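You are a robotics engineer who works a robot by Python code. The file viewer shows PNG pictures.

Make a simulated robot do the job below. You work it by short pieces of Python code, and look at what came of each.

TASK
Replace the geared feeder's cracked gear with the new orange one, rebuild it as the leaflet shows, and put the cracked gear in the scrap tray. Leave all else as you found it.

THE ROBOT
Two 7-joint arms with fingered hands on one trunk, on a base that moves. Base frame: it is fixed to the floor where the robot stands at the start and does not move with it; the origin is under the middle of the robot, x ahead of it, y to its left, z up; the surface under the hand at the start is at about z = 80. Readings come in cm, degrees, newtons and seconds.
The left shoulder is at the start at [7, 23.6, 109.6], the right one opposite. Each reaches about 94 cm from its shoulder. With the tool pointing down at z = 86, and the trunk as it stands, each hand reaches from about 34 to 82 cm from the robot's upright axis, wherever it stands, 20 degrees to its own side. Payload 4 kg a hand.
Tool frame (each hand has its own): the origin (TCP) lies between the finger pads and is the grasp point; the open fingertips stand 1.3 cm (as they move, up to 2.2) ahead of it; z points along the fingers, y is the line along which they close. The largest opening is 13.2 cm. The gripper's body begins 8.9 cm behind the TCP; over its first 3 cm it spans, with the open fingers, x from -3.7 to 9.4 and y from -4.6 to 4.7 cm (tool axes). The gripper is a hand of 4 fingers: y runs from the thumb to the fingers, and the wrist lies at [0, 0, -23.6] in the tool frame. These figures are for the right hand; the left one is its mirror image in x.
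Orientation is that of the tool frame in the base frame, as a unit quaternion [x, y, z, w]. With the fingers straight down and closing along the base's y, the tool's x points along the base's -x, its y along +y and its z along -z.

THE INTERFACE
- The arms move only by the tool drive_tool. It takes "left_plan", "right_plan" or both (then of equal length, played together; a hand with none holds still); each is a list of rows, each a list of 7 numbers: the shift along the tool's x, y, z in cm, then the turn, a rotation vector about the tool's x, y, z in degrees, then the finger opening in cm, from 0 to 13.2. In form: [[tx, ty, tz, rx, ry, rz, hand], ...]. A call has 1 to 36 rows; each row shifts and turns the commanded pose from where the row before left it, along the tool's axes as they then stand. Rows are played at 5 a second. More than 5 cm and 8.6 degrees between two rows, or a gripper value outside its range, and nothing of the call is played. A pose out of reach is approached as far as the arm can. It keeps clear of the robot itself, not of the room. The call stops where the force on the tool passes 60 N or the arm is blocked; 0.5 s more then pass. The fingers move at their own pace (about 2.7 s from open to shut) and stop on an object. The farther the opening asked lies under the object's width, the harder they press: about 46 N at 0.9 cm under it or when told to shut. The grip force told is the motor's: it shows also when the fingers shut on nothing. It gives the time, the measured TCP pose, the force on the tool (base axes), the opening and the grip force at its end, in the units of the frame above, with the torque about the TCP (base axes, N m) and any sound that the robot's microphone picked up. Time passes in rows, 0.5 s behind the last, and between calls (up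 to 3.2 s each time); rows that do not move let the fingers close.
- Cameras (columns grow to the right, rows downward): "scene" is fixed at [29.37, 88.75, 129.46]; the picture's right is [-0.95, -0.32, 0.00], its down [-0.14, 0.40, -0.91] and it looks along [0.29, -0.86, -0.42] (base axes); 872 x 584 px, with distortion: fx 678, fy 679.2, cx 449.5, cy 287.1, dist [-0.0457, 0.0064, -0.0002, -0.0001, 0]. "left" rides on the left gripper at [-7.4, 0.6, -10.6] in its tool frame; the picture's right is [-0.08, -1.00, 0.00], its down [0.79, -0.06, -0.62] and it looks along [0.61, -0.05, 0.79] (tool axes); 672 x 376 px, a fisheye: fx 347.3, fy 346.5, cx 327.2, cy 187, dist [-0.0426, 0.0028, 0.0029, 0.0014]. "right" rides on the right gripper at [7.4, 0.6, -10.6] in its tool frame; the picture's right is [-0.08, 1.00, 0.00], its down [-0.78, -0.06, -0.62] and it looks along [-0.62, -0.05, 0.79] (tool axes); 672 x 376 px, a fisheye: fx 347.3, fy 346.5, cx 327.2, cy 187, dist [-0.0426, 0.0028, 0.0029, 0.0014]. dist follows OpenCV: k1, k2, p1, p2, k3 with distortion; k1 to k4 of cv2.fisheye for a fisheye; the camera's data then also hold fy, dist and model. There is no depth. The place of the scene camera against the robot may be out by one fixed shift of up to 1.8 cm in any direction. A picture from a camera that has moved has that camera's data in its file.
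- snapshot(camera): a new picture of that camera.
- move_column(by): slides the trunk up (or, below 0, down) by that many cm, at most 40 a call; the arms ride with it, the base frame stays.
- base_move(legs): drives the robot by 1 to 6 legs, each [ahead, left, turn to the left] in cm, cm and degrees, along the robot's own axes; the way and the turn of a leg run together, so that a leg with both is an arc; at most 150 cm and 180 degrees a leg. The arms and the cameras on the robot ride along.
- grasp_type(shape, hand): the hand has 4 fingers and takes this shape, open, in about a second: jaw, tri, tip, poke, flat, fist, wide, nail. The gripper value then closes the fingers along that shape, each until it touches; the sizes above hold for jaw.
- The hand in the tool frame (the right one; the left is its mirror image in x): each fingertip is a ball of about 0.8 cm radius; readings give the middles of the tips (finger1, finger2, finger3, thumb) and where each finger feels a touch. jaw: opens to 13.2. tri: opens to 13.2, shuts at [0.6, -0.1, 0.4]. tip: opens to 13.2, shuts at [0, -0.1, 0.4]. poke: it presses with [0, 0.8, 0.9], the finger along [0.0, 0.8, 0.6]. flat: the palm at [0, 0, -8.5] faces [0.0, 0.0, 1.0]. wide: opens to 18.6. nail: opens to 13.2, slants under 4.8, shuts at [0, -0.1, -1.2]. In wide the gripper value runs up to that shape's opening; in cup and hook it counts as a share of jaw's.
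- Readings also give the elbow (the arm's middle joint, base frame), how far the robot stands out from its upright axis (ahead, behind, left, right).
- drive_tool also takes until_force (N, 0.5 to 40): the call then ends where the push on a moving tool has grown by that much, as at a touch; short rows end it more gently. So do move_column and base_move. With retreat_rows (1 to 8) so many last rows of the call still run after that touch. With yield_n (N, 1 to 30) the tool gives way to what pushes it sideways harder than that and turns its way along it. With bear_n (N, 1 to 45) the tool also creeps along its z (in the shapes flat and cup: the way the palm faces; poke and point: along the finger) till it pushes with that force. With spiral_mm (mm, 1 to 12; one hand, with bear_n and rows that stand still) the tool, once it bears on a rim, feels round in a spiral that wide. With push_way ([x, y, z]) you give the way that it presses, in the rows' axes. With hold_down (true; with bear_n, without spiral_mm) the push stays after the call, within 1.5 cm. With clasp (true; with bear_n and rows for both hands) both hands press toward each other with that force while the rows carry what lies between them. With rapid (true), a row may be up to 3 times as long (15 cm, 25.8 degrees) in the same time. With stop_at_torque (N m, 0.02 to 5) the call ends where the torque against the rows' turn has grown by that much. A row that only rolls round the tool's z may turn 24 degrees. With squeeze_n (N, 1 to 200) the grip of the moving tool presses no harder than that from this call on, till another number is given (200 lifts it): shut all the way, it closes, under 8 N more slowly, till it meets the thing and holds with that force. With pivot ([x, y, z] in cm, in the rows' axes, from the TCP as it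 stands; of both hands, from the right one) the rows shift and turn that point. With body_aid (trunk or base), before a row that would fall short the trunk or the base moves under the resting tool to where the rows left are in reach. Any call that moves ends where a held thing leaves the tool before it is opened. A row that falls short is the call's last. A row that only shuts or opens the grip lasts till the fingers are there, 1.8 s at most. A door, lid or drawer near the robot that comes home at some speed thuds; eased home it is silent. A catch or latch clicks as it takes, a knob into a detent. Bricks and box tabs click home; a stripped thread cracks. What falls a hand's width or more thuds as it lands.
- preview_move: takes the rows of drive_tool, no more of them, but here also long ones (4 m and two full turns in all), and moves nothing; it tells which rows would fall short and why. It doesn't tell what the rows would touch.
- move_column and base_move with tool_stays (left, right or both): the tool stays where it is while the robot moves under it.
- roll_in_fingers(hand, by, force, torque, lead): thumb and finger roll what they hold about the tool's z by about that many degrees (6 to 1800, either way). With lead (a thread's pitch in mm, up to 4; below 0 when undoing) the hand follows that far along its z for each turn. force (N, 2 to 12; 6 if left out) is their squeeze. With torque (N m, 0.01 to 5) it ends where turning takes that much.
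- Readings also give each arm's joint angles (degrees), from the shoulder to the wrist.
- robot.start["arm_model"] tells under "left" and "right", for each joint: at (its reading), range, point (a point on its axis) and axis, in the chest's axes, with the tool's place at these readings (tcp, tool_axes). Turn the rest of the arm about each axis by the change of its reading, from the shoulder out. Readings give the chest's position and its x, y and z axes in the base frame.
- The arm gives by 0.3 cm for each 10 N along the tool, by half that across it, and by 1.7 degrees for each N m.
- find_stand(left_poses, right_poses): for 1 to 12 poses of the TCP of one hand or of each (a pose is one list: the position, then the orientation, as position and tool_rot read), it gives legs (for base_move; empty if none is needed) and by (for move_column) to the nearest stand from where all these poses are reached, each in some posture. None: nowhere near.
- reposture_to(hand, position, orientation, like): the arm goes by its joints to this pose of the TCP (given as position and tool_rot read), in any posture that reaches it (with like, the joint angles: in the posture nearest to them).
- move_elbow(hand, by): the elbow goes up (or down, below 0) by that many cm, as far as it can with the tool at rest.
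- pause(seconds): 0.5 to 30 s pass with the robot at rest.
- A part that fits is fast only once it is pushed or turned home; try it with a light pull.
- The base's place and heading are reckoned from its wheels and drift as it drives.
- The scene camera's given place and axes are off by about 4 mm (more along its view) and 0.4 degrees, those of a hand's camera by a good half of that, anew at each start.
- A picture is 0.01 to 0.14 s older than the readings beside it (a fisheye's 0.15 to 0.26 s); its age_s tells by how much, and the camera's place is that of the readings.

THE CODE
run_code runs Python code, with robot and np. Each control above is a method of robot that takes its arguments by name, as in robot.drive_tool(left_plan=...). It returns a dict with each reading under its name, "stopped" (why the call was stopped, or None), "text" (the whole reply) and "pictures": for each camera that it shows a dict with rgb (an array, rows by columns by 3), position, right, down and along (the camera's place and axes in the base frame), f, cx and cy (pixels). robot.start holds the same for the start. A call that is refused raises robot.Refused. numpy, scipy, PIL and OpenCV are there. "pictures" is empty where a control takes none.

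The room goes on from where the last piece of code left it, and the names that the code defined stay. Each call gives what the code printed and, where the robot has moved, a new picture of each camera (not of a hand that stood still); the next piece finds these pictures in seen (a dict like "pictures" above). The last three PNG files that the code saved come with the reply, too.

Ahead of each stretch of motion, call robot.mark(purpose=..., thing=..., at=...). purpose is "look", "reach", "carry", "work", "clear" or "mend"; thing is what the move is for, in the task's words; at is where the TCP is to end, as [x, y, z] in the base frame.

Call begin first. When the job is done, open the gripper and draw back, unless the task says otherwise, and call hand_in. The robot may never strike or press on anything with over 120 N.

Request:
begin()

```text
The code runs in /workdir/runs/start0.
t: 0.0
left_position: [45.02, 17.93, 104.01]
left_tool_rot: [0.0, 1.0, 0.0, -0.001]
left_contact_force: [-0.2, 0.6, 1.0]
left_ft_torque: [-0.03, 0.0, 0.01]
left_opening: 13.19
left_finger_force: 0.0
left_shape: jaw
left_fingertips: [[-2.24, 7.38, 0.52], [0.0, 7.46, 0.53], [2.33, 7.4, 0.44], [-0.05, -7.65, 0.39]]
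left_joint angles: [144.3, 33.9, -114.3, 110.9, -83.7, 43.6, -110.3]
left_elbow: [25.97, 40.64, 133.72]
right_position: [60.36, -20.35, 100.38]
right_tool_rot: [0.0, 1.0, 0.0, -0.002]
right_contact_force: [-0.2, 0.2, 0.5]
right_ft_torque: [0.02, 0.02, -0.02]
right_opening: 13.19
right_finger_force: 0.1
right_shape: jaw
right_fingertips: [[2.29, 7.45, 0.42], [0.11, 7.44, 0.5], [-2.26, 7.32, 0.51], [-0.01, -7.53, 0.45]]
right_joint angles: [131.3, 20.2, -125.5, 74.9, -83.7, 41.4, 44.7]
right_elbow: [33.55, -33.44, 130.23]
trunk travel left (down, up): [-57.5, 36.5]
robot x, y, heading: [-0.04, 0.03, 0.2]
stands out: [65.8, 28.8, 48.2, 41.6]
chest position: [0.39, 0.05, 109.6]
chest axes: [[1.0, 0.0, -0.0036], [0.0, 1.0, -0.0002], [0.0036, 0.0002, 1.0]]
at 0 s; pictures: scene, right, left
```

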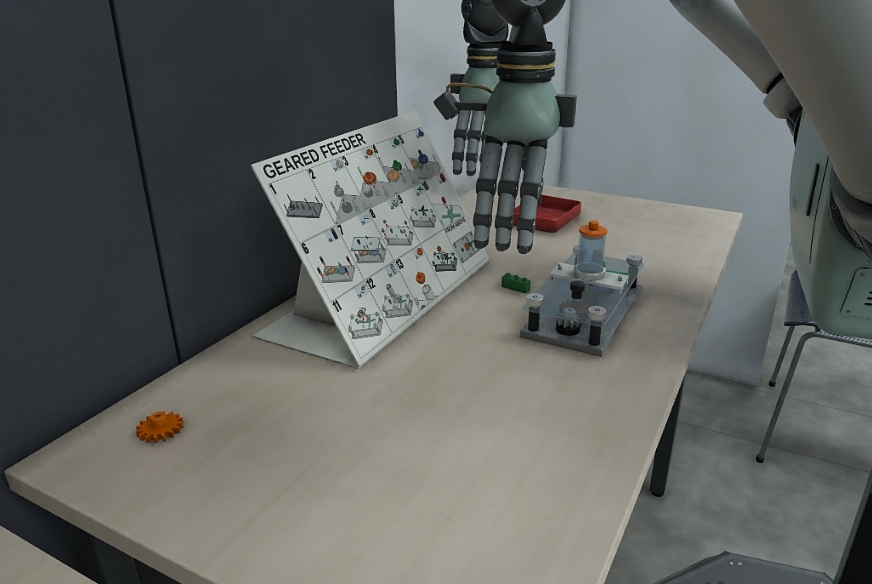

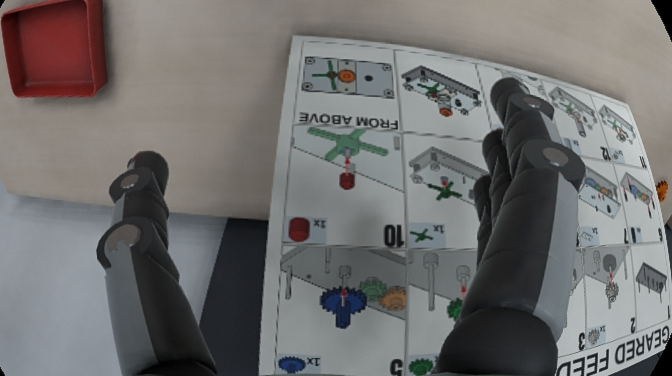

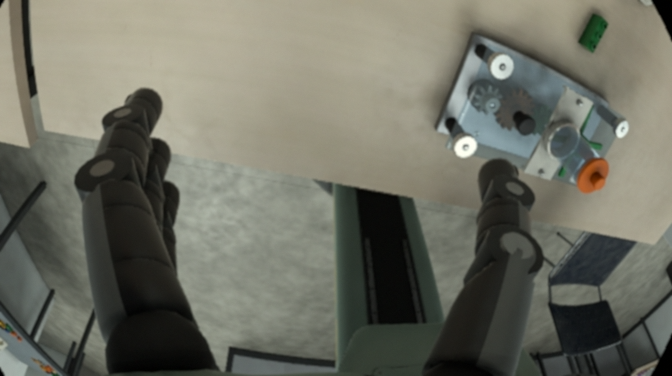

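```python
import cv2, os
from PIL import Image
print(robot.start.keys())
P=robot.start['pictures']
for k,v in P.items():
    print(k,{a:(b if a!='rgb' else b.shape) for a,b in v.items()})
def crop(img,box,s,name,rot=0):
    im=Image.fromarray(img).crop(box)
    im=im.resize((int(im.width*s),int(im.height*s)),Image.LANCZOS)
    if rot: im=im.rotate(rot,expand=True)
    im.save(name)
crop(P['scene']['rgb'],(240,100,500,380),4,'a.png')
crop(P['scene']['rgb'],(490,190,670,370),6,'b.png')
crop(P['right']['rgb'],(250,20,672,376),3,'c.png',180)
print(os.getcwd())
print(robot.start['arm_model'])
```

```text
dict_keys(['stopped', 'text', 't', 'left_position', 'left_tool_rot', 'left_contact_force', 'left_ft_torque', 'left_opening', 'left_finger_force', 'left_shape', 'left_fingertips', 'left_joint angles', 'left_elbow', 'right_position', 'right_tool_rot', 'right_contact_force', 'right_ft_torque', 'right_opening', 'right_finger_force', 'right_shape', 'right_fingertips', 'right_joint angles', 'right_elbow', 'trunk travel left (down, up)', 'robot x, y, heading', 'stands out', 'chest position', 'chest axes', 'pictures', 'arm_model'])
scene {'position': array([ 29.37,  88.75, 129.46]), 'right': array([-0.947 , -0.3212,  0.    ]), 'down': array([-0.136 ,  0.4009, -0.906 ]), 'along': array([ 0.291 , -0.858 , -0.4234]), 'f': 678.0, 'cx': 449.5, 'cy': 287.1, 'fy': 679.2, 'dist': array([-0.0457,  0.0064, -0.0002, -0.0001,  0.    ]), 'model': 'radial', 'age_s': 0.044, 'rgb': (584, 872, 3)}
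right {'position': array([ 52.79, -19.72, 110.98]), 'right': array([ 7.75e-02,  9.97e-01, -1.00e-04]), 'down': array([ 0.7851, -0.061 ,  0.6164]), 'along': array([ 0.6145, -0.0479, -0.7875]), 'f': 347.3, 'cx': 327.2, 'cy': 187.0, 'fy': 346.5, 'dist': array([-0.0426,  0.0028,  0.0029,  0.0014]), 'model': 'fisheye', 'age_s': 0.23, 'rgb': (376, 672, 3)}
left {'position': array([ 52.47,  18.59, 114.64]), 'right': array([ 7.76e-02, -9.97e-01,  6.00e-04]), 'down': array([-0.7848, -0.0606,  0.6168]), 'along': array([-0.6149, -0.0483, -0.7872]), 'f': 347.3, 'cx': 327.2, 'cy': 187.0, 'fy': 346.5, 'dist': array([-0.0426,  0.0028,  0.0029,  0.0014]), 'model': 'fisheye', 'age_s': 0.23, 'rgb': (376, 672, 3)}
/workdir/runs/start0
{'left': {'at': [144.27, 33.92, -114.26, 110.89, -83.71, 43.56, -110.31], 'range': [[-66.0, 170.0], [-23.0, 147.0], [-147.0, 147.0], [2.0, 144.0], [-84.0, 84.0], [-115.0, 115.0], [-172.0, 172.0]], 'point': [[6.61, 16.21, 0.05], [6.61, 23.53, 0.06], [11.63, 29.35, 7.09], [25.33, 40.54, 24.07], [39.13, 15.95, 24.08], [44.23, 17.83, 18.43], [44.27, 17.83, 12.93]], 'axis': [[0.0, -1.0, -0.0002], [-0.8138, -0.0001, 0.5811], [-0.4822, -0.5579, -0.6754], [0.6088, 0.341, -0.7163], [-0.6751, -0.2515, -0.6935], [-0.3474, 0.9377, -0.0018], [-0.0063, -0.0004, 1.0]], 'slides': [False, False, False, False, False, False, False], 'tcp': [44.38, 17.84, -5.2], 'tool_axes': [[-1.0, -0.0003, -0.0063], [-0.0003, 1.0, 0.0004], [0.0063, 0.0004, -1.0]]}, 'right': {'at': [131.31, 20.22, -125.51, 74.91, -83.69, 41.44, 44.73], 'range': [[-66.0, 170.0], [-23.0, 147.0], [-147.0, 147.0], [2.0, 144.0], [-84.0, 84.0], [-115.0, 115.0], [-172.0, 172.0]], 'point': [[6.61, -16.24, 0.05], [6.61, -23.57, 0.05], [13.93, -27.17, 6.53], [32.88, -33.18, 20.87], [55.76, -16.71, 20.78], [59.45, -20.4,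 14.92], [59.49, -20.4, 9.42]], 'axis': [[0.0, -1.0, -0.0002], [0.6628, 0.0001, -0.7488], [0.7026, -0.3457, 0.622], [-0.3892, 0.545, 0.7426], [0.5233, -0.5326, 0.6652], [0.7107, 0.7035, 0.0042], [0.0061, -0.0002, -1.0]], 'slides': [False, False, False, False, False, False, False], 'tcp': [59.6, -20.41, -8.71], 'tool_axes': [[-1.0, 0.0005, -0.0061], [0.0005, 1.0, -0.0002], [0.0061, -0.0002, -1.0]]}}
at 0 s; pictures: a.png, b.png, c.png
```

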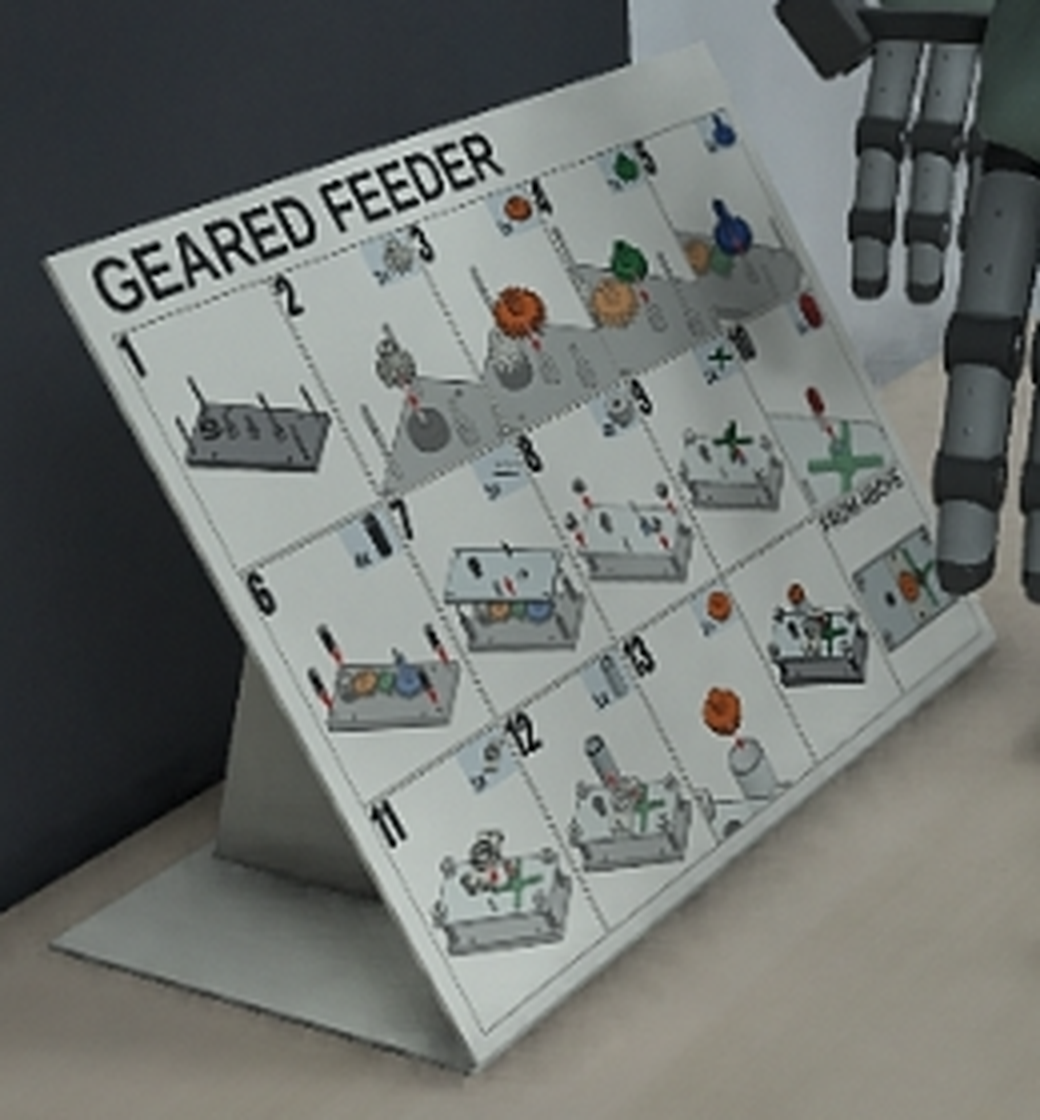

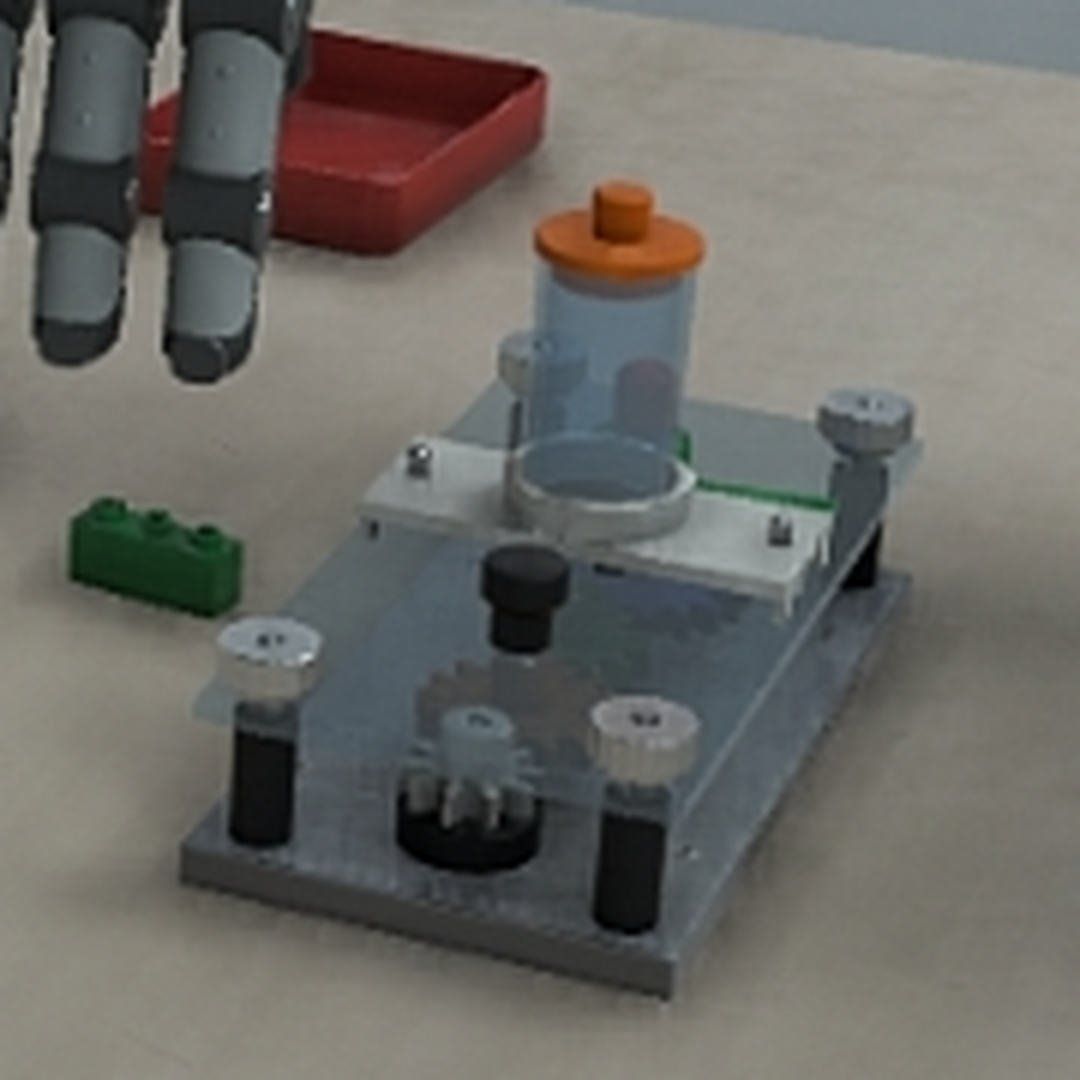

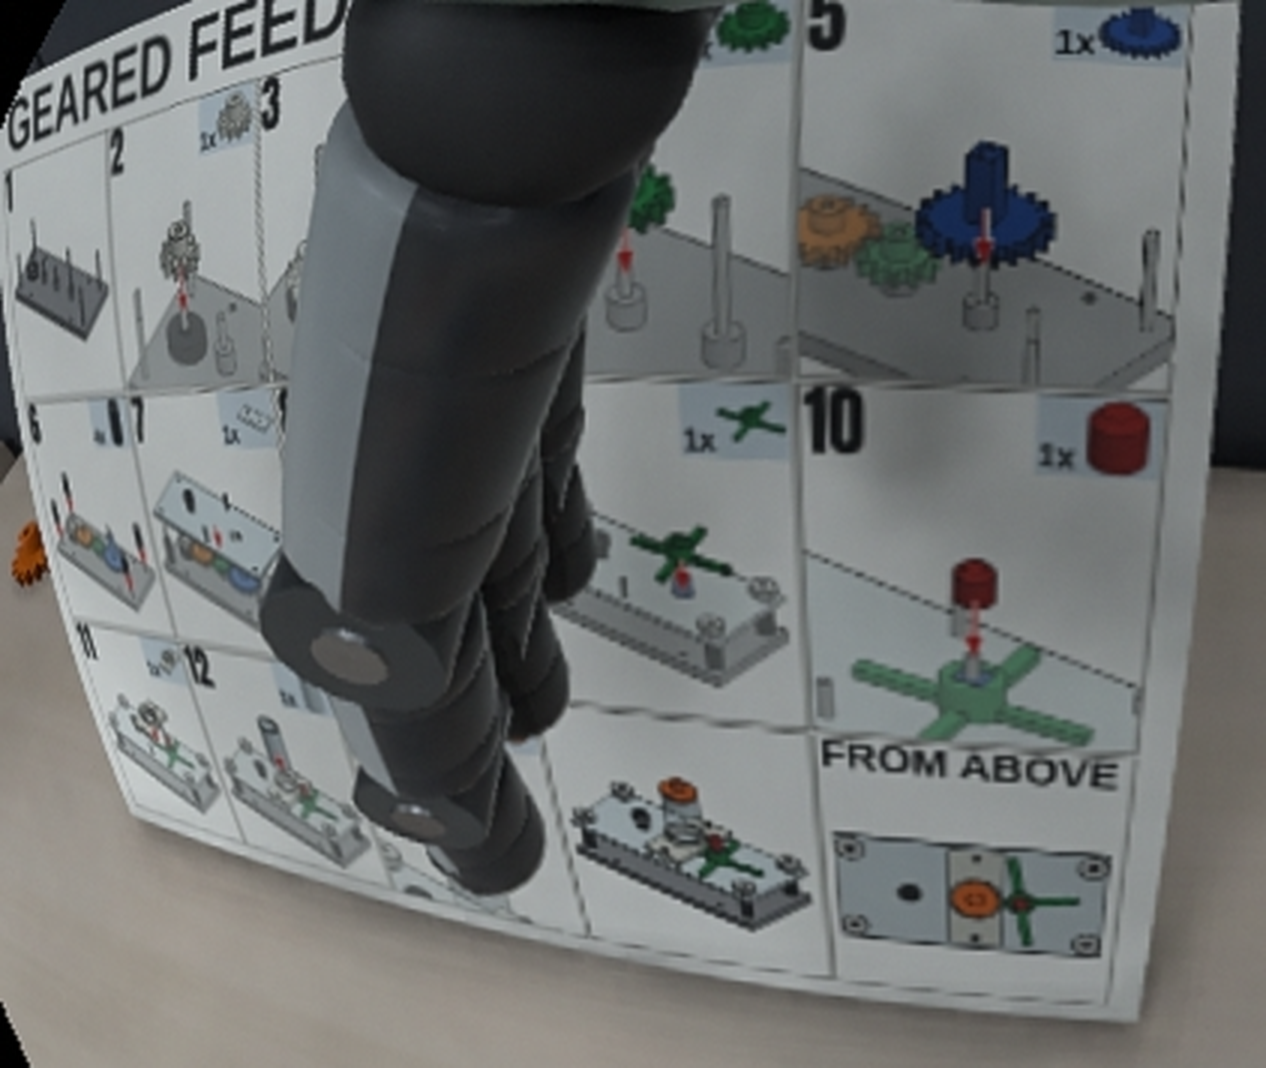

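```python
from scipy.spatial.transform import Rotation as Rot
from scipy.optimize import least_squares
def KD(c):
    return np.array([[c['f'],0,c['cx']],[0,c.get('fy',c['f']),c['cy']],[0,0,1.]]), np.array(c['dist'],float)
def Rc(c):
    M=np.array([c['right'],c['down'],c['along']],float)
    U,S,Vt=np.linalg.svd(M); return U@Vt
def ray(c,uv):
    K,D=KD(c); p=np.array(uv,float).reshape(-1,1,2)
    if c['model']=='fisheye':
        q=(p.reshape(-1,2)-[K[0,2],K[1,2]])/[K[0,0],K[1,1]]
        td=np.linalg.norm(q,axis=1); t=td.copy()
        for i in range(20):
            f=t*(1+D[0]*t**2+D[1]*t**4+D[2]*t**6+D[3]*t**8)-td
            t-=f/(1+3*D[0]*t**2+5*D[1]*t**4+7*D[2]*t**6+9*D[3]*t**8)
        d=np.c_[q/np.maximum(td,1e-9)[:,None]*np.sin(t)[:,None],np.cos(t)]
    else:
        n=cv2.undistortPoints(p,K,D).reshape(-1,2); d=np.c_[n,np.ones(len(n))]
    d=d@Rc(c); d/=np.linalg.norm(d,axis=1)[:,None]
    return d if np.ndim(uv)>1 else d[0]
def proj(c,X):
    K,D=KD(c); X2=np.array(X,float).reshape(-1,3)
    q=(X2-c['position'])@Rc(c).T
    if c['model']=='fisheye':
        r=np.linalg.norm(q[:,:2],axis=1); t=np.arctan2(r,q[:,2])
        td=t*(1+D[0]*t**2+D[1]*t**4+D[2]*t**6+D[3]*t**8)
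        uv=q[:,:2]/np.maximum(r,1e-9)[:,None]*td[:,None]*[K[0,0],K[1,1]]+[K[0,2],K[1,2]]
    else:
        uv=cv2.projectPoints(q.reshape(-1,1,3),np.zeros(3),np.zeros(3),K,D)[0].reshape(-1,2)
    return uv if np.ndim(X)>1 else uv[0]
def onz(c,uv,z):
    d=ray(c,uv); p=np.array(c['position'])
    if d.ndim==1: return p+d*(z-p[2])/d[2]
    return p+d*((z-p[2])/d[:,2])[:,None]
def tri(*obs):
    A=np.zeros((3,3));b=np.zeros(3)
    for c,uv in obs:
        d=ray(c,uv);M=np.eye(3)-np.outer(d,d);A+=M;b+=M@c['position']
    X=np.linalg.solve(A,b)
    return X,[np.round(proj(c,X)-np.array(uv),1) for c,uv in obs]
from PIL import ImageDraw
def zoom(c,box,s,name,pts=None,grid=10,gain=1.0,lines=None):
    img=c['rgb'] if isinstance(c,dict) else c
    x0,y0,x1,y1=box
    a=np.clip(img.astype(float)*gain,0,255).astype(np.uint8)
    im=Image.fromarray(a).crop(box).resize((int((x1-x0)*s),int((y1-y0)*s)),Image.BICUBIC)
    d=ImageDraw.Draw(im)
    T=lambda u,v:((u-x0+.5)*s,(v-y0+.5)*s)
    if grid:
        for u in range((x0//grid+1)*grid,x1,grid):
            X,_=T(u,0); d.line([X,0,X,8],fill=(255,255,0)); d.text((X-8,9),str(u),fill=(255,255,0))
        for v in range((y0//grid+1)*grid,y1,grid):
            _,Y=T(0,v); d.line([0,Y,8,Y],fill=(255,255,0)); d.text((10,Y-5),str(v),fill=(255,255,0))
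    if pts is not None:
        for u,v in pts:
            X,Y=T(u,v); d.line([X-4,Y,X+4,Y],fill=(255,0,255)); d.line([X,Y-4,X,Y+4],fill=(255,0,255))
    if lines is not None:
        for L in lines:
            d.line([T(u,v) for u,v in L],fill=(0,255,255),width=1)
    im.save(name)
S0,L0,R0=P['scene'],P['left'],P['right']
zoom(L0,(425,0,655,210),5,'a.png')
zoom(S0,(495,210,655,365),7,'b.png')
zoom(S0,(120,395,200,455),10,'c.png')
```

```text
at 0 s; pictures: a.png, b.png, c.png
```

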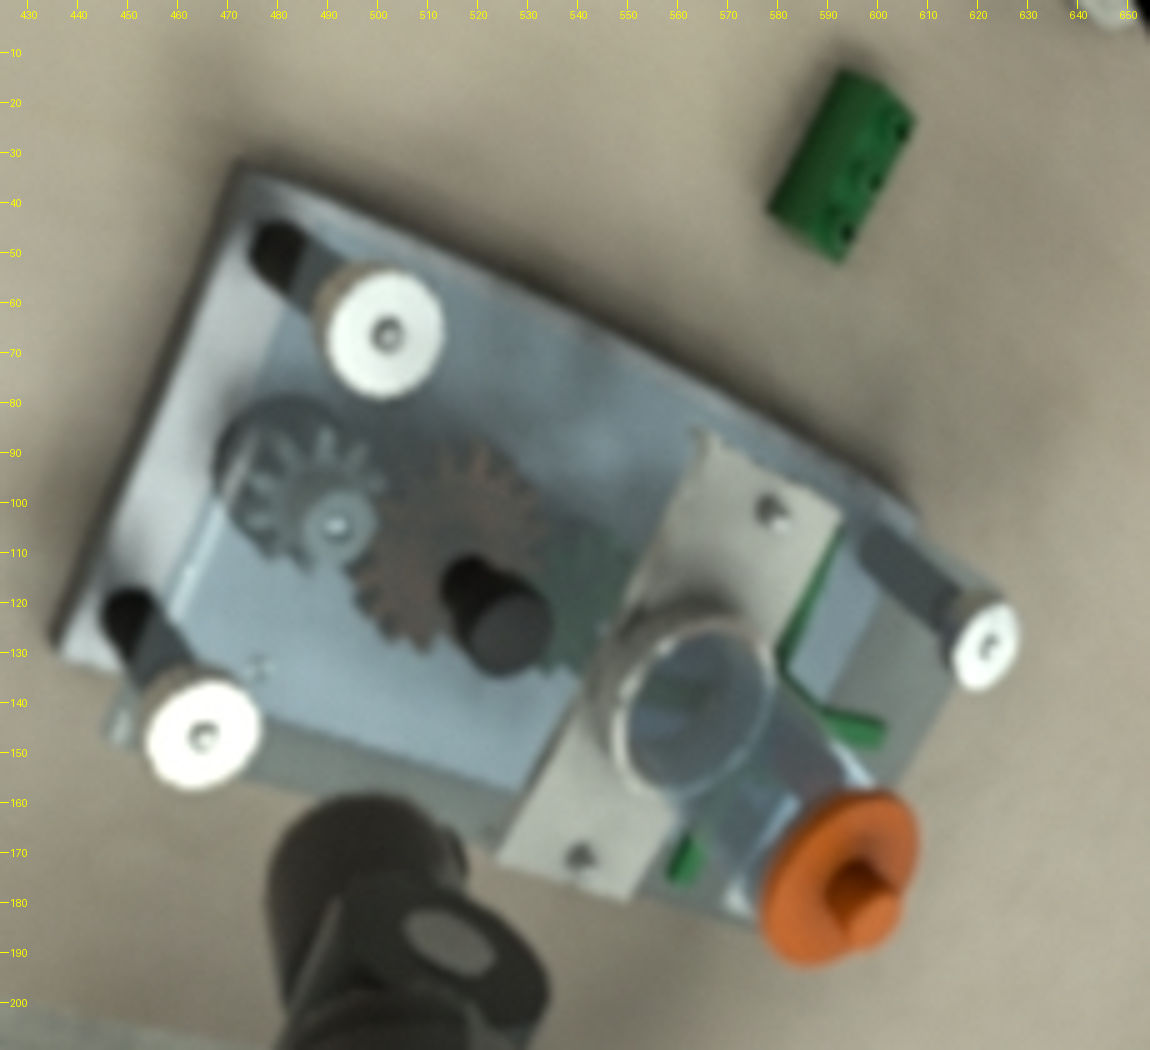

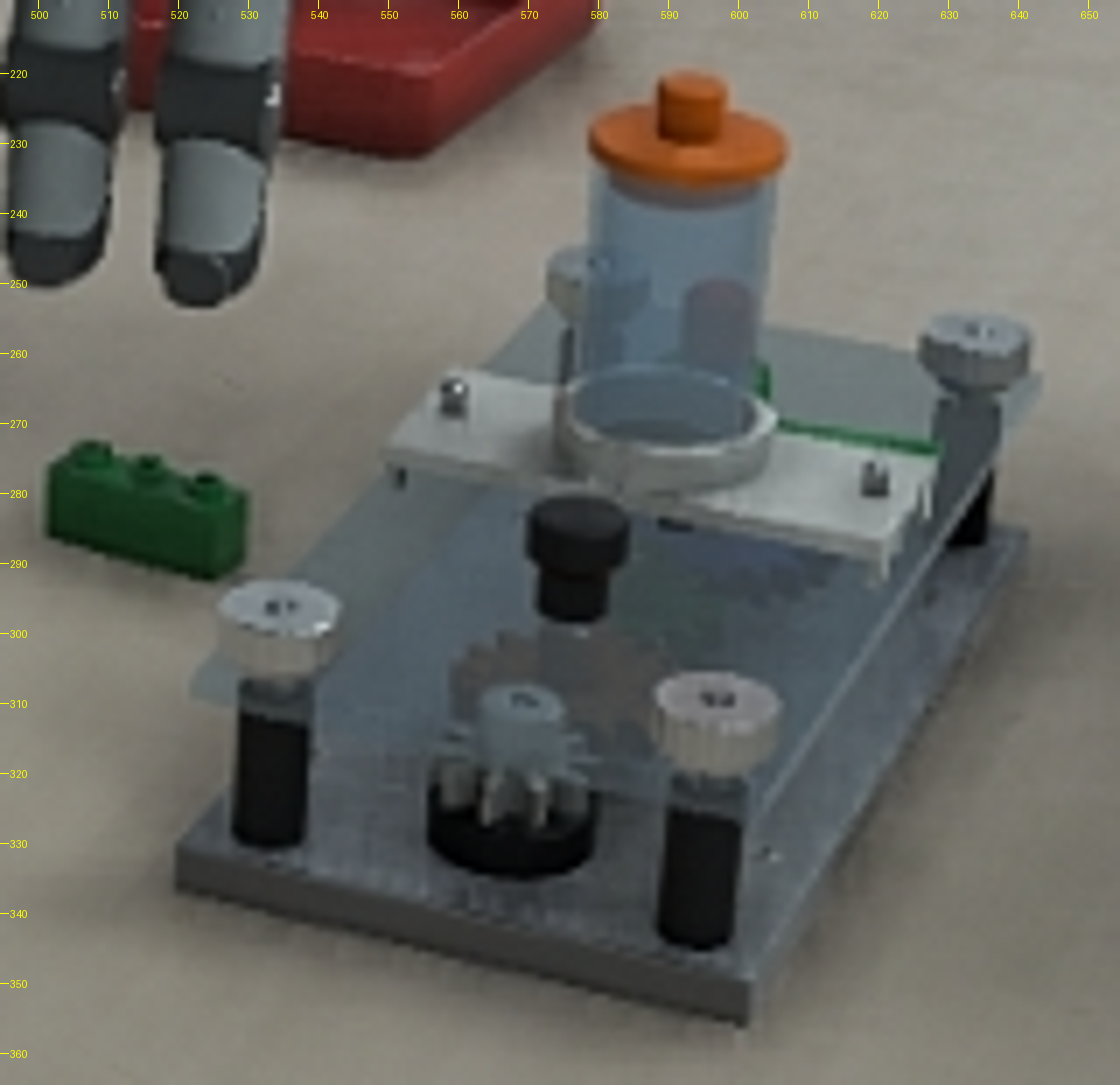

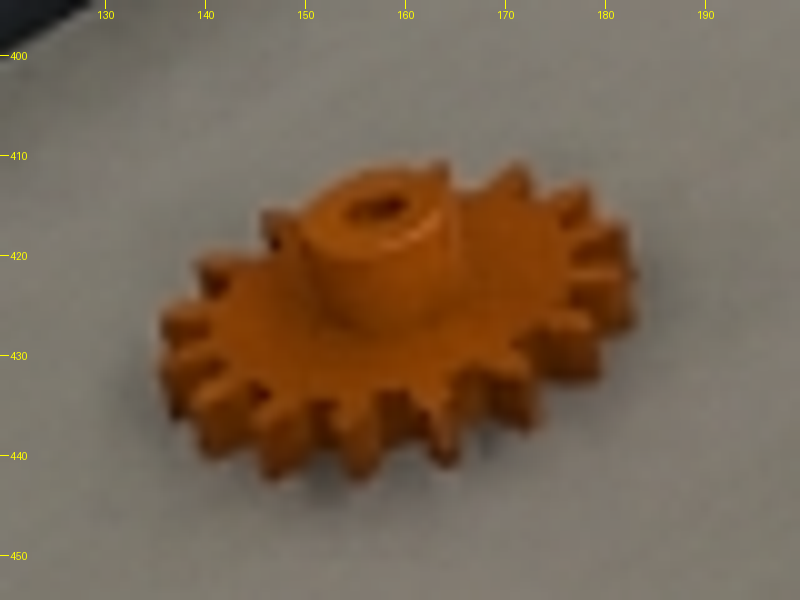

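```python
np.set_printoptions(precision=2,suppress=True,linewidth=150)
obs={'nutA(far,left)':((534.6,296.3),(502,66.5)),'nutB(near,left)':((596.9,309.2),(465.2,146.7)),'nutC(far,right)':((580,247),(622.3,128.5)),
'knob':((577,283.3),(525.5,126)),'dowelfar':((559.3,264.8),(580.5,104)),'dowelnear':((619.4,276.5),(541.5,173)),'lidknob':((593.3,222),(599,184)),
'pinion':((569.3,309.5),(492,104.8)),'baseA':((519.7,331),(473,34)),'baseB':((602,350),(437,130.5)),'brick':((515.7,275.6),(599.5,35.5))}
for k,(a,b) in obs.items(): print(k,*tri((S0,a),(L0,b)))
print('nutD',onz(S0,(633.7,256.7),85.8))
for z in (79,80,81,82): print(z,'gear',onz(S0,(159,428),z+0.3),onz(R0,(667,189),z+.6))
print('tray',[onz(R0,p,82.5) for p in [(0,0),(87,0),(95,95),(15,97)]])
print('leaflet',onz(S0,(358,367),80),onz(S0,(488,264),80),onz(S0,(253,336),80),onz(R0,(293,36),80))
print('table',[onz(S0,p,80) for p in [(5,470),(742,212),(605,583),(395,240),(545,187),(215,583)]])
print('table edge L',[onz(L0,p,80) for p in [(45,132),(330,183),(660,243),(30,20)]])
```

```text
nutA(far,left) [45.86  2.48 87.34] [array([-0.3,  0.1]), array([0.2, 0.5])]
nutB(near,left) [36.94  3.74 87.25] [array([-1. ,  0.7]), array([0.5, 1.6])]
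nutC(far,right) [ 42.68 -17.97  87.46] [array([-1. ,  0.9]), array([0.6, 1.7])]
knob [40.64 -1.72 88.23] [array([-1. ,  0.7]), array([0.5, 1.7])]
dowelfar [44.35 -8.07 88.09] [array([-0.7,  0.5]), array([0.4, 1.2])]
dowelnear [35.1  -6.89 87.84] [array([-1.1,  1.1]), array([0.7, 2. ])]
lidknob [39.73 -7.44 95.73] [array([-0.9,  1.2]), array([0.8, 2.1])]
pinion [41.06  1.11 85.29] [array([-1. ,  0.5]), array([0.5, 1.5])]
baseA [47.44  3.69 82.1 ] [array([ 0.2, -0. ]), array([-0.1, -0.2])]
baseB [35.56  4.9  81.71] [array([-0.8,  0.5]), array([0.4, 1.2])]
brick [ 52.03 -12.16  83.49] [array([-0.3,  0.1]), array([0.1, 0.5])]
nutD [ 33.81 -21.18  85.8 ]
79 gear [84.37 36.82 79.3 ] [82.77 42.78 79.6 ]
80 gear [83.27 37.86 80.3 ] [81.81 40.79 80.6 ]
81 gear [82.17 38.89 81.3 ] [80.86 38.8  81.6 ]
82 gear [81.08 39.93 82.3 ] [79.9  36.81 82.6 ]
tray [array([ 45.7, -55.8,  82.5]), array([ 51.03, -42.17,  82.5 ]), array([ 61.03, -44.54,  82.5 ]), array([ 57.99, -58.66,  82.5 ])]
leaflet [66.97 17.16 80.  ] [ 59.84 -23.37  80.  ] [85.7  14.34 80.  ] [ 59.56 -23.32  80.  ]
table [array([94.67, 49.64, 80.  ]), array([ 13.08, -71.23,  80.  ]), array([30.06, 43.3 , 80.  ]), array([ 81.04, -29.23,  80.  ]), array([ 59.67, -75.64,  80.  ]), array([63.18, 54.64, 80.  ])]
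table edge L [array([32.58, 59.23, 80.  ]), array([26.08, 16.16, 80.  ]), array([ 13.56, -71.53,  80.  ]), array([49.8, 56.8, 80. ])]
at 0 s; pictures: none, as the robot has not moved
```

```python
AM=robot.start['arm_model']
def fk(h,q,full=False):
    m=AM[h]; R=np.eye(3); t=np.zeros(3); pts=[]
    for i in range(7):
        a=np.array(m['axis'][i]); a=a/np.linalg.norm(a); p=np.array(m['point'][i])
        pts.append(R@p+t)
        Ri=Rot.from_rotvec(a*np.radians(q[i]-m['at'][i])).as_matrix()
        t=R@(p-Ri@p)+t; R=R@Ri
    X=R@np.array(m['tcp'])+t; A=R@np.array(m['tool_axes']).T
    return (X,A,pts) if full else (X,A)
RD=np.diag([-1.,1,-1])
def Rz(a): return Rot.from_euler('z',a,degrees=True).as_matrix()
def down(yaw): return Rz(yaw)@RD
def quat(R): return [float(v) for v in Rot.from_matrix(R).as_quat()]
def pose(p,yaw): return [float(v) for v in p]+quat(down(yaw))
def ik(h,p,R,base=(0,0,0),cz=109.6,q0=None):
    m=AM[h]; rg=np.array(m['range']); B=Rz(base[2])
    pc=B.T@(np.array(p)-[base[0],base[1],cz])-[0.39,0,0]; Rcn=B.T@R
    mid=rg.mean(1); half=(rg[:,1]-rg[:,0])/2
    def f(q):
        X,A=fk(h,q)
        return np.r_[X-pc,Rot.from_matrix(A@Rcn.T).as_rotvec()*40,0.3*((q-mid)/half)**4]
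    q0=np.clip(np.array(m['at'] if q0 is None else q0),rg[:,0]+1,rg[:,1]-1)
    s=least_squares(f,q0,bounds=(rg[:,0],rg[:,1]))
    return s.x,np.linalg.norm(s.fun[:6]),np.min(np.minimum(s.x-rg[:,0],rg[:,1]-s.x))
for base,cz in [((0,0,0),109.6),((0,0,0),125),((-8,0,-8),109.6),((-8,0,-8),125),((-8,0,-8),135),((3,12,-30),120)]:
    print(base,cz)
    for n,p in {'A':(45.9,2.5,87),'B':(36.9,3.7,87),'D':(33.8,-16.8,87),'top':(39.7,-7.4,103),'tray':(53,-50,85)}.items():
        q,e,mg=ik('right',p,down(-9),base,cz); print('  ',n,np.round(q),round(e,2),round(mg))
    q,e,mg=ik('left',(40.6,-2,85),down(-9),base,cz); print('   L',np.round(q),round(e,2),round(mg))
for yaw in (0,-90,90,180):
    r=robot.find_stand(left_poses=[pose((81.5,39,82.5),yaw),pose((81.5,39,92),yaw)]); print(yaw,r['text'])
r=robot.find_stand(left_poses=[pose((81.5,39,82.5),0),pose((40.6,-2,85),0)],right_poses=[pose(p,-9) for p in [(45.9,2.5,87),(36.9,3.7,87),(33.8,-16.8,87),(52,-47,86)]]); print(r)
```

```text
(0, 0, 0) 109.6
   A [ 124.    5. -115.  103.  -61.   28.  107.] 0.0 23
   B [ 126.    4. -108.  118.  -60.   25.  123.] 0.0 24
   D [ 131.   40. -116.  144.  -66.   20.  110.] 0.01 0
   top [ 148.   23. -112.  118.  -66.   48.  104.] 0.0 18
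   tray [ 127.   58. -136.   83.  -79.   20.   28.] 0.0 5
   L [ 123.    6. -113.  114.  -60.   23.  -82.] 0.0 24
(0, 0, 0) 125
   A [ 101.    3. -117.   98.  -63.    8.  102.] 0.0 21
   B [ 102.    1. -115.  112.  -62.    3.  118.] 0.0 22
   D [ 103.   37. -121.  137.  -66.   -9.  104.] 0.01 7
   top [ 128.   22. -114.  126.  -62.   23.  111.] 0.0 18
   tray [  96.   61. -117.   78.  -70.    7.   26.] 0.0 14
   L [  99.    4. -117.  107.  -62.    2.  -88.] 0.0 22
(-8, 0, -8) 109.6
   A [ 119.  -11. -118.   74.  -64.   37.   87.] 0.0 12
   B [ 123.   -6. -112.   96.  -61.   30.  104.] 0.0 17
   D [ 127.   26. -118.  121.  -64.   23.   93.] 0.0 20
   top [ 143.    6. -119.   94.  -64.   51.   87.] 0.0 20
   tray [ 110.   26. -138.   45.  -74.   40.   18.] 0.01 9
   L [ 121.   15. -119.  106.  -62.   24.  -91.] 0.0 22
(-8, 0, -8) 125
   A [  97.  -11. -117.   68.  -66.   17.   82.] 0.01 12
   B [ 100.   -8. -114.   90.  -64.   10.   99.] 0.0 15
   D [ 103.   25. -119.  115.  -64.    1.   88.] 0.0 20
   top [ 124.    9. -117.  102.  -62.   29.   94.] 0.0 22
   tray [  90.   26. -124.   34.  -69.   27.   15.] 0.01 15
   L [  99.   14. -118.   99.  -63.    5.  -97.] 0.0 21
(-8, 0, -8) 135
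   A [  81.  -13. -113.   53.  -68.    5.   70.] 0.01 10
   B [  83.   -8. -114.   78.  -66.   -2.   89.] 0.0 15
   D [  85.   25. -116.  105.  -64.  -11.   80.] 0.0 20
   top [ 110.    8. -118.  100.  -62.   16.   92.] 0.0 22
   tray [  78.   18. -142.   21.  -49.   43.   27.] 0.03 5
   L [  83.   13. -115.   88.  -63.   -6. -106.] 0.0 21
(3, 12, -30) 120
   A [ 107.  -12. -112.   91.  -64.   17.   82.] 0.0 11
   B [ 110.   -9. -110.  111.  -62.   11.   98.] 0.0 14
   D [ 111.   24. -119.  123.  -63.    6.   75.] 0.0 21
   top [ 133.    8. -111.  112.  -60.   34.   83.] 0.0 24
   tray [  92.    5. -147.   23.  -61.   51.   10.] 1.41 0
   L [ 108.   18. -118.  122.  -62.    3.  -59.] 0.0 22
0 legs: [[22.5, 7.5, 0.0]]
by: 0.0
-90 legs: [[22.5, 7.5, 0.0]]
by: 0.0
90 legs: [[22.5, 7.5, 0.0]]
by: 0.0
180 legs: [[22.5, 7.5, 0.0]]
by: 0.0
{'stopped': None, 'text': 'legs: [[15.0, 7.5, 0.0], [0.0, 0.0, -30.0]]\nby: 20.0', 'legs': [[15.0, 7.5, 0.0], [0.0, 0.0, -30.0]], 'by': 20.0, 'pictures': {}}
at 0 s; pictures: scene
```

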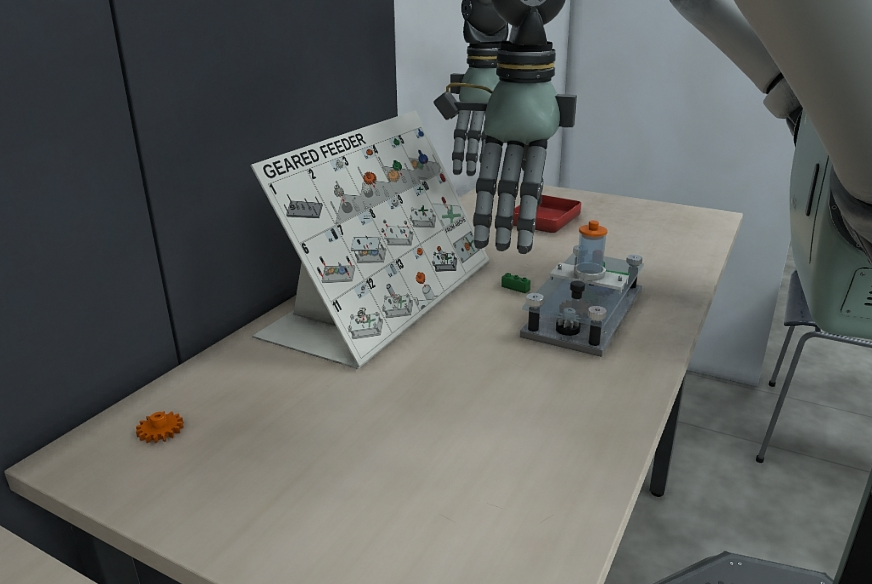

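```python
zoom(S0,(240,100,500,380),4,'a.png',grid=20)
for n,a,b in [('BR',(488.5,259.5),(293,36)),('BL',(358,366),(627,103)),('step5 blue',(423.5,159),(344,302)),('top view lid',(467,246.5),(347.5,76.5)),('redcap',(444,200.5),(347.5,181)),('finished lid',(439,248.5),(446.5,112)),('p1',(303,210),(651,283))]:
    print(n,*tri((S0,a),(R0,b)))
```

```text
BR [ 59.53 -23.18  80.98] [array([1. , 0.2]), array([0.6, 1.9])]
BL [66.13 18.11 80.67] [array([2.2, 1.4]), array([0.4, 2.7])]
step5 blue [ 70.98 -20.1   99.5 ] [array([0.6, 1. ]), array([0.1, 3.1])]
top view lid [ 62.41 -18.82  84.8 ] [array([0.8, 0.3]), array([0.4, 1.9])]
redcap [ 66.94 -19.44  92.62] [array([0.8, 0.7]), array([0.4, 2.7])]
finished lid [ 64.92 -11.1   86.98] [array([1. , 0.6]), array([0.4, 2.4])]
p1 [76.57 11.79 99.89] [array([0.1, 0.2]), array([0. , 0.2])]
at 0 s; pictures: a.png
```

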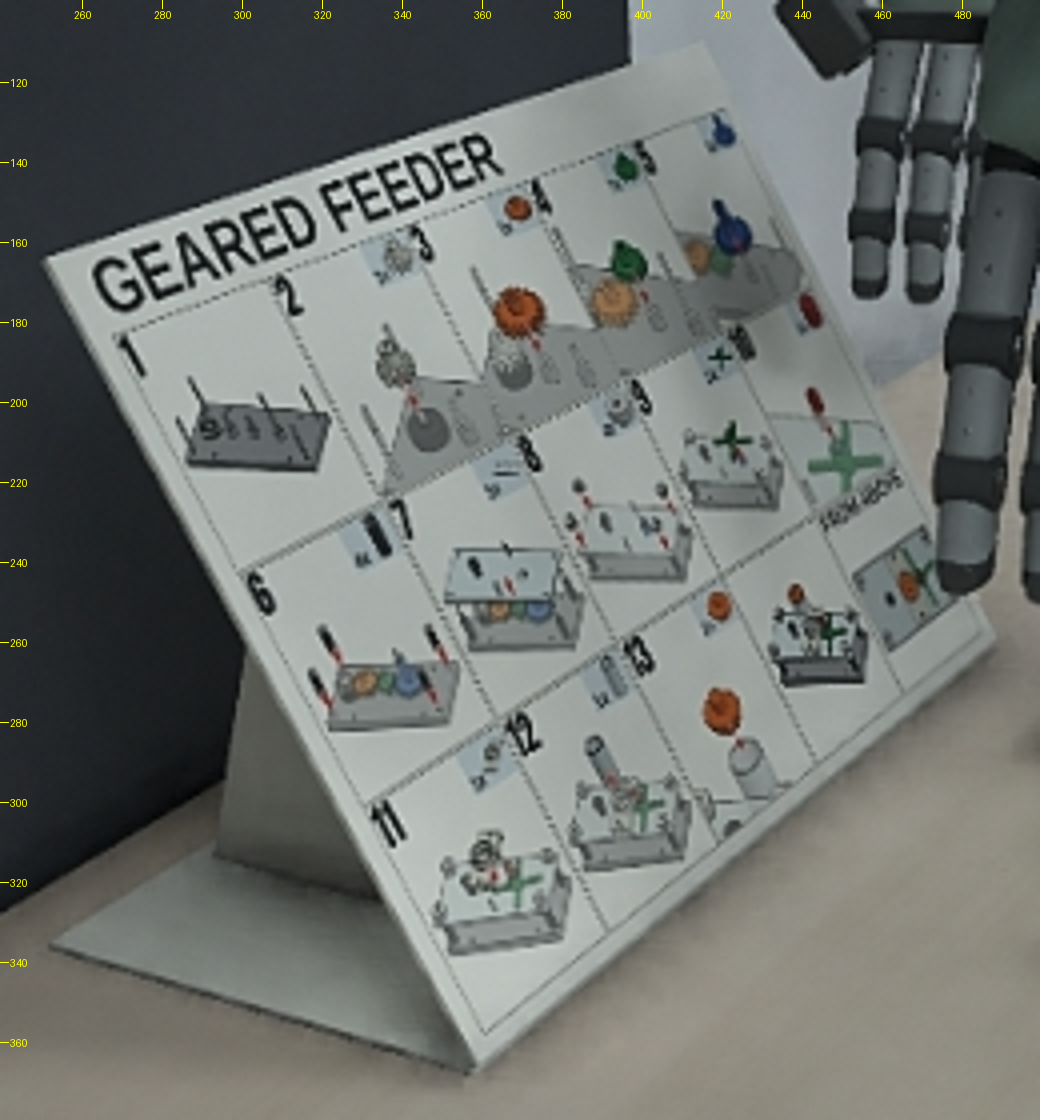

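```python
print('tray',[onz(R0,p,83.2) for p in [(2,2),(87,0),(95,95),(15,97)]], tri((S0,(581,201)),(R0,(2,0))))
import itertools
tests=[((45.9,2.5,87),20),((36.9,3.7,87),20),((33.8,-16.8,87),20),((39.7,-7.4,100),20),((39.7,-7.4,88),81),((39.7,-7.4,88),-9),((32,-30,82),20),((52,-47,87),0)]
for base in [(0,0,0),(-4,6,-8),(4,12,-22),(2,14,-28),(6,10,-20),(5,16,-20),(0,16,-35)]:
  for cz in (120,130):
    out=[]
    for p,y in tests:
        q,e,mg=ik('right',p,down(y),base,cz); out.append('%d%s'%(mg,'!' if e>0.2 else ''))
    q,e,mg=ik('left',(40.6,-2,85),down(-30),base,cz)
    sh=np.array(base[:2])+(Rz(base[2])@[7,23.6,0])[:2]
    q2,e2,mg2=ik('left',(81.5,39,82.5),down(0),base,109.6)
    print(base,cz,out,'L',round(mg),round(e,2),'gear d',round(np.linalg.norm(sh-[81.5,39]),1),np.round(q2),round(e2,2))
```

```text
tray [array([ 46.26, -54.62,  83.2 ]), array([ 51.07, -41.61,  83.2 ]), array([ 60.82, -43.93,  83.2 ]), array([ 57.86, -57.7 ,  83.2 ])] (array([ 46.94, -51.6 ,  85.2 ]), [array([ 1.8, -1.1]), array([2.8, 2. ])])
(0, 0, 0) 120 ['22', '23', '3', '18', '19', '19', '4', '9'] L 23 0.0 gear d 76.1 [  98.   13. -147.   22.  -62.   51. -158.] 8.27
(0, 0, 0) 130 ['20', '20', '12', '19', '20', '20', '16', '16'] L 21 0.0 gear d 76.1 [  98.   13. -147.   22.  -62.   51. -158.] 8.27
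(-4, 6, -8) 120 ['21', '22', '16', '21', '21', '21', '13', '12'] L 22 0.0 gear d 76.0 [  98.   17. -147.   21.  -63.   51. -155.] 8.29
(-4, 6, -8) 130 ['19', '20', '18', '21', '20', '20', '18', '16'] L 21 0.0 gear d 76.0 [  98.   17. -147.   21.  -63.   51. -155.] 8.29
(4, 12, -22) 120 ['20', '21', '12', '22', '22', '22', '14', '13'] L 23 0.0 gear d 62.6 [ 110.   40. -140.   46.  -73.   37. -153.] 0.01
(4, 12, -22) 130 ['19', '20', '18', '22', '21', '21', '18', '16'] L 21 0.0 gear d 62.6 [ 110.   40. -140.   46.  -73.   37. -153.] 0.01
(2, 14, -28) 120 ['14', '18', '19', '23', '22', '22', '16', '0!'] L 22 0.0 gear d 62.7 [ 111.   45. -141.   45.  -75.   35. -154.] 0.01
(2, 14, -28) 130 ['13', '17', '19', '22', '21', '21', '19', '0!'] L 21 0.0 gear d 62.7 [ 111.   45. -141.   45.  -75.   35. -154.] 0.01
(6, 10, -20) 120 ['20', '20', '6', '17', '18', '18', '13', '13'] L 23 0.0 gear d 61.5 [ 112.   42. -139.   52.  -73.   33. -153.] 0.01
(6, 10, -20) 130 ['19', '18', '15', '17', '21', '21', '18', '17'] L 21 0.0 gear d 61.5 [ 112.   42. -139.   52.  -73.   33. -153.] 0.01
(5, 16, -20) 120 ['22', '18', '10', '17', '19', '19', '12', '12'] L 23 0.0 gear d 61.9 [ 110.   36. -138.   51.  -72.   35. -147.] 0.01
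(5, 16, -20) 130 ['21', '21', '17', '18', '20', '20', '18', '16'] L 20 0.0 gear d 61.9 [ 110.   36. -138.   51.  -72.   35. -147.] 0.01
(0, 16, -35) 120 ['6', '13', '21', '23', '22', '22', '18', '0!'] L 21 0.0 gear d 62.7 [ 113.   52. -142.   43.  -77.   34. -157.] 0.01
(0, 16, -35) 130 ['5', '12', '20', '22', '20', '20', '20', '0!'] L 21 0.0 gear d 62.7 [ 113.   52. -142.   43.  -77.   34. -157.] 0.01
at 0 s; pictures: none, as the robot has not moved
```

```python
from scipy.spatial.transform import Slerp
ST=dict(robot.start); LOG=[]
def upd(r):
    for k,v in r.items():
        if k!='pictures': ST[k]=v
    LOG.append(r); return r
def cur(h): return np.array(ST[h+'_position'],float), Rot.from_quat(ST[h+'_tool_rot']).as_matrix()
def yawof(R): M=R@RD.T; return np.degrees(np.arctan2(M[1,0],M[0,0]))
def rows_from(p,R,seq):
    rows=[]
    for (p2,R2,o) in seq:
        rows.append([float(v) for v in np.r_[R.T@(np.array(p2)-p),np.degrees(Rot.from_matrix(R.T@R2).as_rotvec()),o]]); p,R=np.array(p2,float),R2
    return rows
def path(h,wps,o0,vmax=4.0,wmax=8.0,acc=1.2,rnd=4.0,vend=0.5,start=None,n=None):
    """wps: (pos,R,opening[,vmax for the leg]); smooth rows"""
    p0,R0_=start if start is not None else cur(h)
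    Ps=[p0]+[np.array(w[0],float) for w in wps]; Rs=[R0_]+[w[1] for w in wps]; Os=[o0]+[w[2] for w in wps]
    Vs=[w[3] if len(w)>3 else vmax for w in wps]
    N=len(wps); u=np.linspace(0,N,N*200+1)
    pos=np.array([np.interp(u,range(N+1),[p[i] for p in Ps]) for i in range(3)]).T
    for k in range(1,N):
        la,lb=np.linalg.norm(Ps[k]-Ps[k-1]),np.linalg.norm(Ps[k+1]-Ps[k])
        if min(la,lb)<1e-3: continue
        r=min(rnd,la/2,lb/2); a,b=r/la,r/lb
        A=Ps[k]+(Ps[k-1]-Ps[k])*a; B=Ps[k]+(Ps[k+1]-Ps[k])*b
        m=(u>k-a)&(u<k+b); t=np.where(u[m]<k,0.5*(u[m]-(k-a))/a,0.5+0.5*(u[m]-k)/b)[:,None]
        pos[m]=(1-t)**2*A+2*t*(1-t)*Ps[k]+t**2*B
    sl=Slerp(range(N+1),Rot.from_matrix(Rs)); rr=sl(u)
    dp=np.linalg.norm(np.diff(pos,axis=0),axis=1); da=np.degrees((rr[:-1].inv()*rr[1:]).magnitude())
    ds=np.maximum(np.maximum(dp,da*vmax/wmax),1e-5); s=np.r_[0,np.cumsum(ds)]
    v=np.array([Vs[min(int(x-1e-9),N-1)] for x in u],float); v[0]=min(v[0],0.6); v[-1]=min(v[-1],vend)
    for i in range(1,len(v)): v[i]=min(v[i],np.sqrt(v[i-1]**2+2*acc*ds[i-1]))
    for i in range(len(v)-2,-1,-1): v[i]=min(v[i],np.sqrt(v[i+1]**2+2*acc*ds[i]))
    T=np.r_[0,np.cumsum(ds/((v[1:]+v[:-1])/2))]
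    n=max(n or 0,int(np.ceil(T[-1])),1)
    uu=np.interp(np.linspace(0,T[-1],n+1)[1:],T,u); uu[-1]=N
    seq=[(np.array([np.interp(x,u,pos[:,i]) for i in range(3)]),sl(x).as_matrix(),float(np.interp(x,range(N+1),Os))) for x in uu]
    return rows_from(p0,R0_,seq)
def show(r,hs=('right',)):
    print('t',r.get('t'),'stopped',r.get('stopped'))
    for h in hs:
        p,R=cur(h); print(h,p,'yaw %.1f'%yawof(R),'z',np.round(R[:,2],3),'F',ST[h+'_contact_force'],'T',ST[h+'_ft_torque'],'open',ST[h+'_opening'],'grip',ST[h+'_finger_force'],'q',ST[h+'_joint angles'])
        print('  tips',ST[h+'_fingertips'])
    std=set(robot.start.keys())
    for k,v in r.items():
        if k not in std: print('  ',k,v)
    keys=tuple(k+':' for k in r.keys())
    for l in r['text'].split('\n'):
        if not l.startswith(keys): print('  |',l)
def rel(p,yaw,base,dz=0):
    B=Rz(-base[2]); return B@(np.array(p,float)-[base[0],base[1],dz]), down(yaw-base[2])
base=(4,12,-22)
p,R=cur('left')
rows=rows_from(p,R,[(*rel((66,36,100),50,base),5),(*rel((81.5,39,92),81,base),5),(*rel((81.5,39,82.5),81,base),5)])
print(robot.preview_move(left_plan=rows)['text'])
p,R=cur('right')
rows=rows_from(p,R,[(*rel(pp,y,base,18),5) for pp,y in tests])
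print(robot.preview_move(right_plan=rows)['text'])
d=ray(S0,(790,200)); print(S0['position']+d*(8-88.75)/d[1]); d=ray(S0,(815,325)); print(S0['position']+d*(8-88.75)/d[1])
```

```text
left hand would fall short: row 1, 2 (row 1: joint 3, 5 at its end (1 is at the shoulder); short by 5.3 cm and 13.0 degrees; another posture of the arm reaches the last pose; with body_aid the robot looks for a place from which the rows are in reach)
left fingertips at the last pose, as now bent (base frame): [[54.0, 54.6, 82.1], [54.6, 52.3, 82.1], [55.1, 50.1, 82.1], [69.2, 55.7, 82.2]]
right hand would fall short: row 1 (row 1: the arm would meet the other arm; short by 3.6 cm and 3.0 degrees; another posture of the arm reaches the last pose; with body_aid the robot looks for a place from which the rows are in reach)
right fingertips at the last pose, as now bent (base frame): [[61.7, -30.8, 68.6], [63.8, -29.9, 68.6], [65.9, -29.0, 68.6], [69.4, -43.7, 68.7]]
[ 16.37   8.   106.45]
[10.66  8.   91.54]
at 0 s; pictures: scene
```

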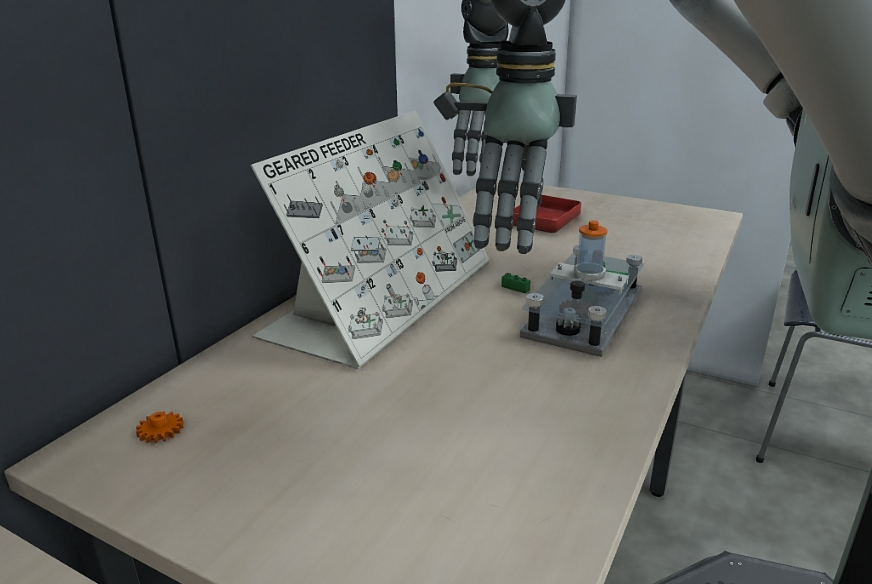

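```python
p,R=cur('left')
for base,dz in [((4,12,-22),5),((6,14,-22),5),((6,14,-22),10),((6,14,-22),15),((6,16,-24),15),((6,18,-22),15),((7,16,-22),18)]:
    rows=rows_from(p,R,[(*rel((66,36,96),50,base,dz),5),(*rel((81.5,39,91),81,base,dz),5),(*rel((81.5,39,82.5),81,base,dz),5)])
    t=robot.preview_move(left_plan=rows)['text'].split('\n')[0]
    out=[]
    for pp,y in tests:
        q,e,mg=ik('right',pp,down(y),base,109.6+dz); out.append('%d%s'%(mg,'!' if e>0.2 else ''))
    print(base,dz,t[:150],out)
```

```text
(4, 12, -22) 5 every row is in reach ['21', '22', '10', '21', '22', '22', '12', '11']
(6, 14, -22) 5 every row is in reach ['23', '17', '7', '19', '17', '17', '10', '11']
(6, 14, -22) 10 every row is in reach ['22', '19', '9', '17', '19', '19', '12', '13']
(6, 14, -22) 15 every row is in reach ['21', '22', '12', '17', '21', '21', '15', '14']
(6, 16, -24) 15 every row is in reach ['21', '22', '15', '18', '21', '21', '15', '14']
(6, 18, -22) 15 every row is in reach ['22', '19', '14', '17', '20', '20', '15', '14']
(7, 16, -22) 18 every row is in reach ['21', '21', '14', '15', '20', '20', '17', '15']
at 0 s; pictures: scene
```

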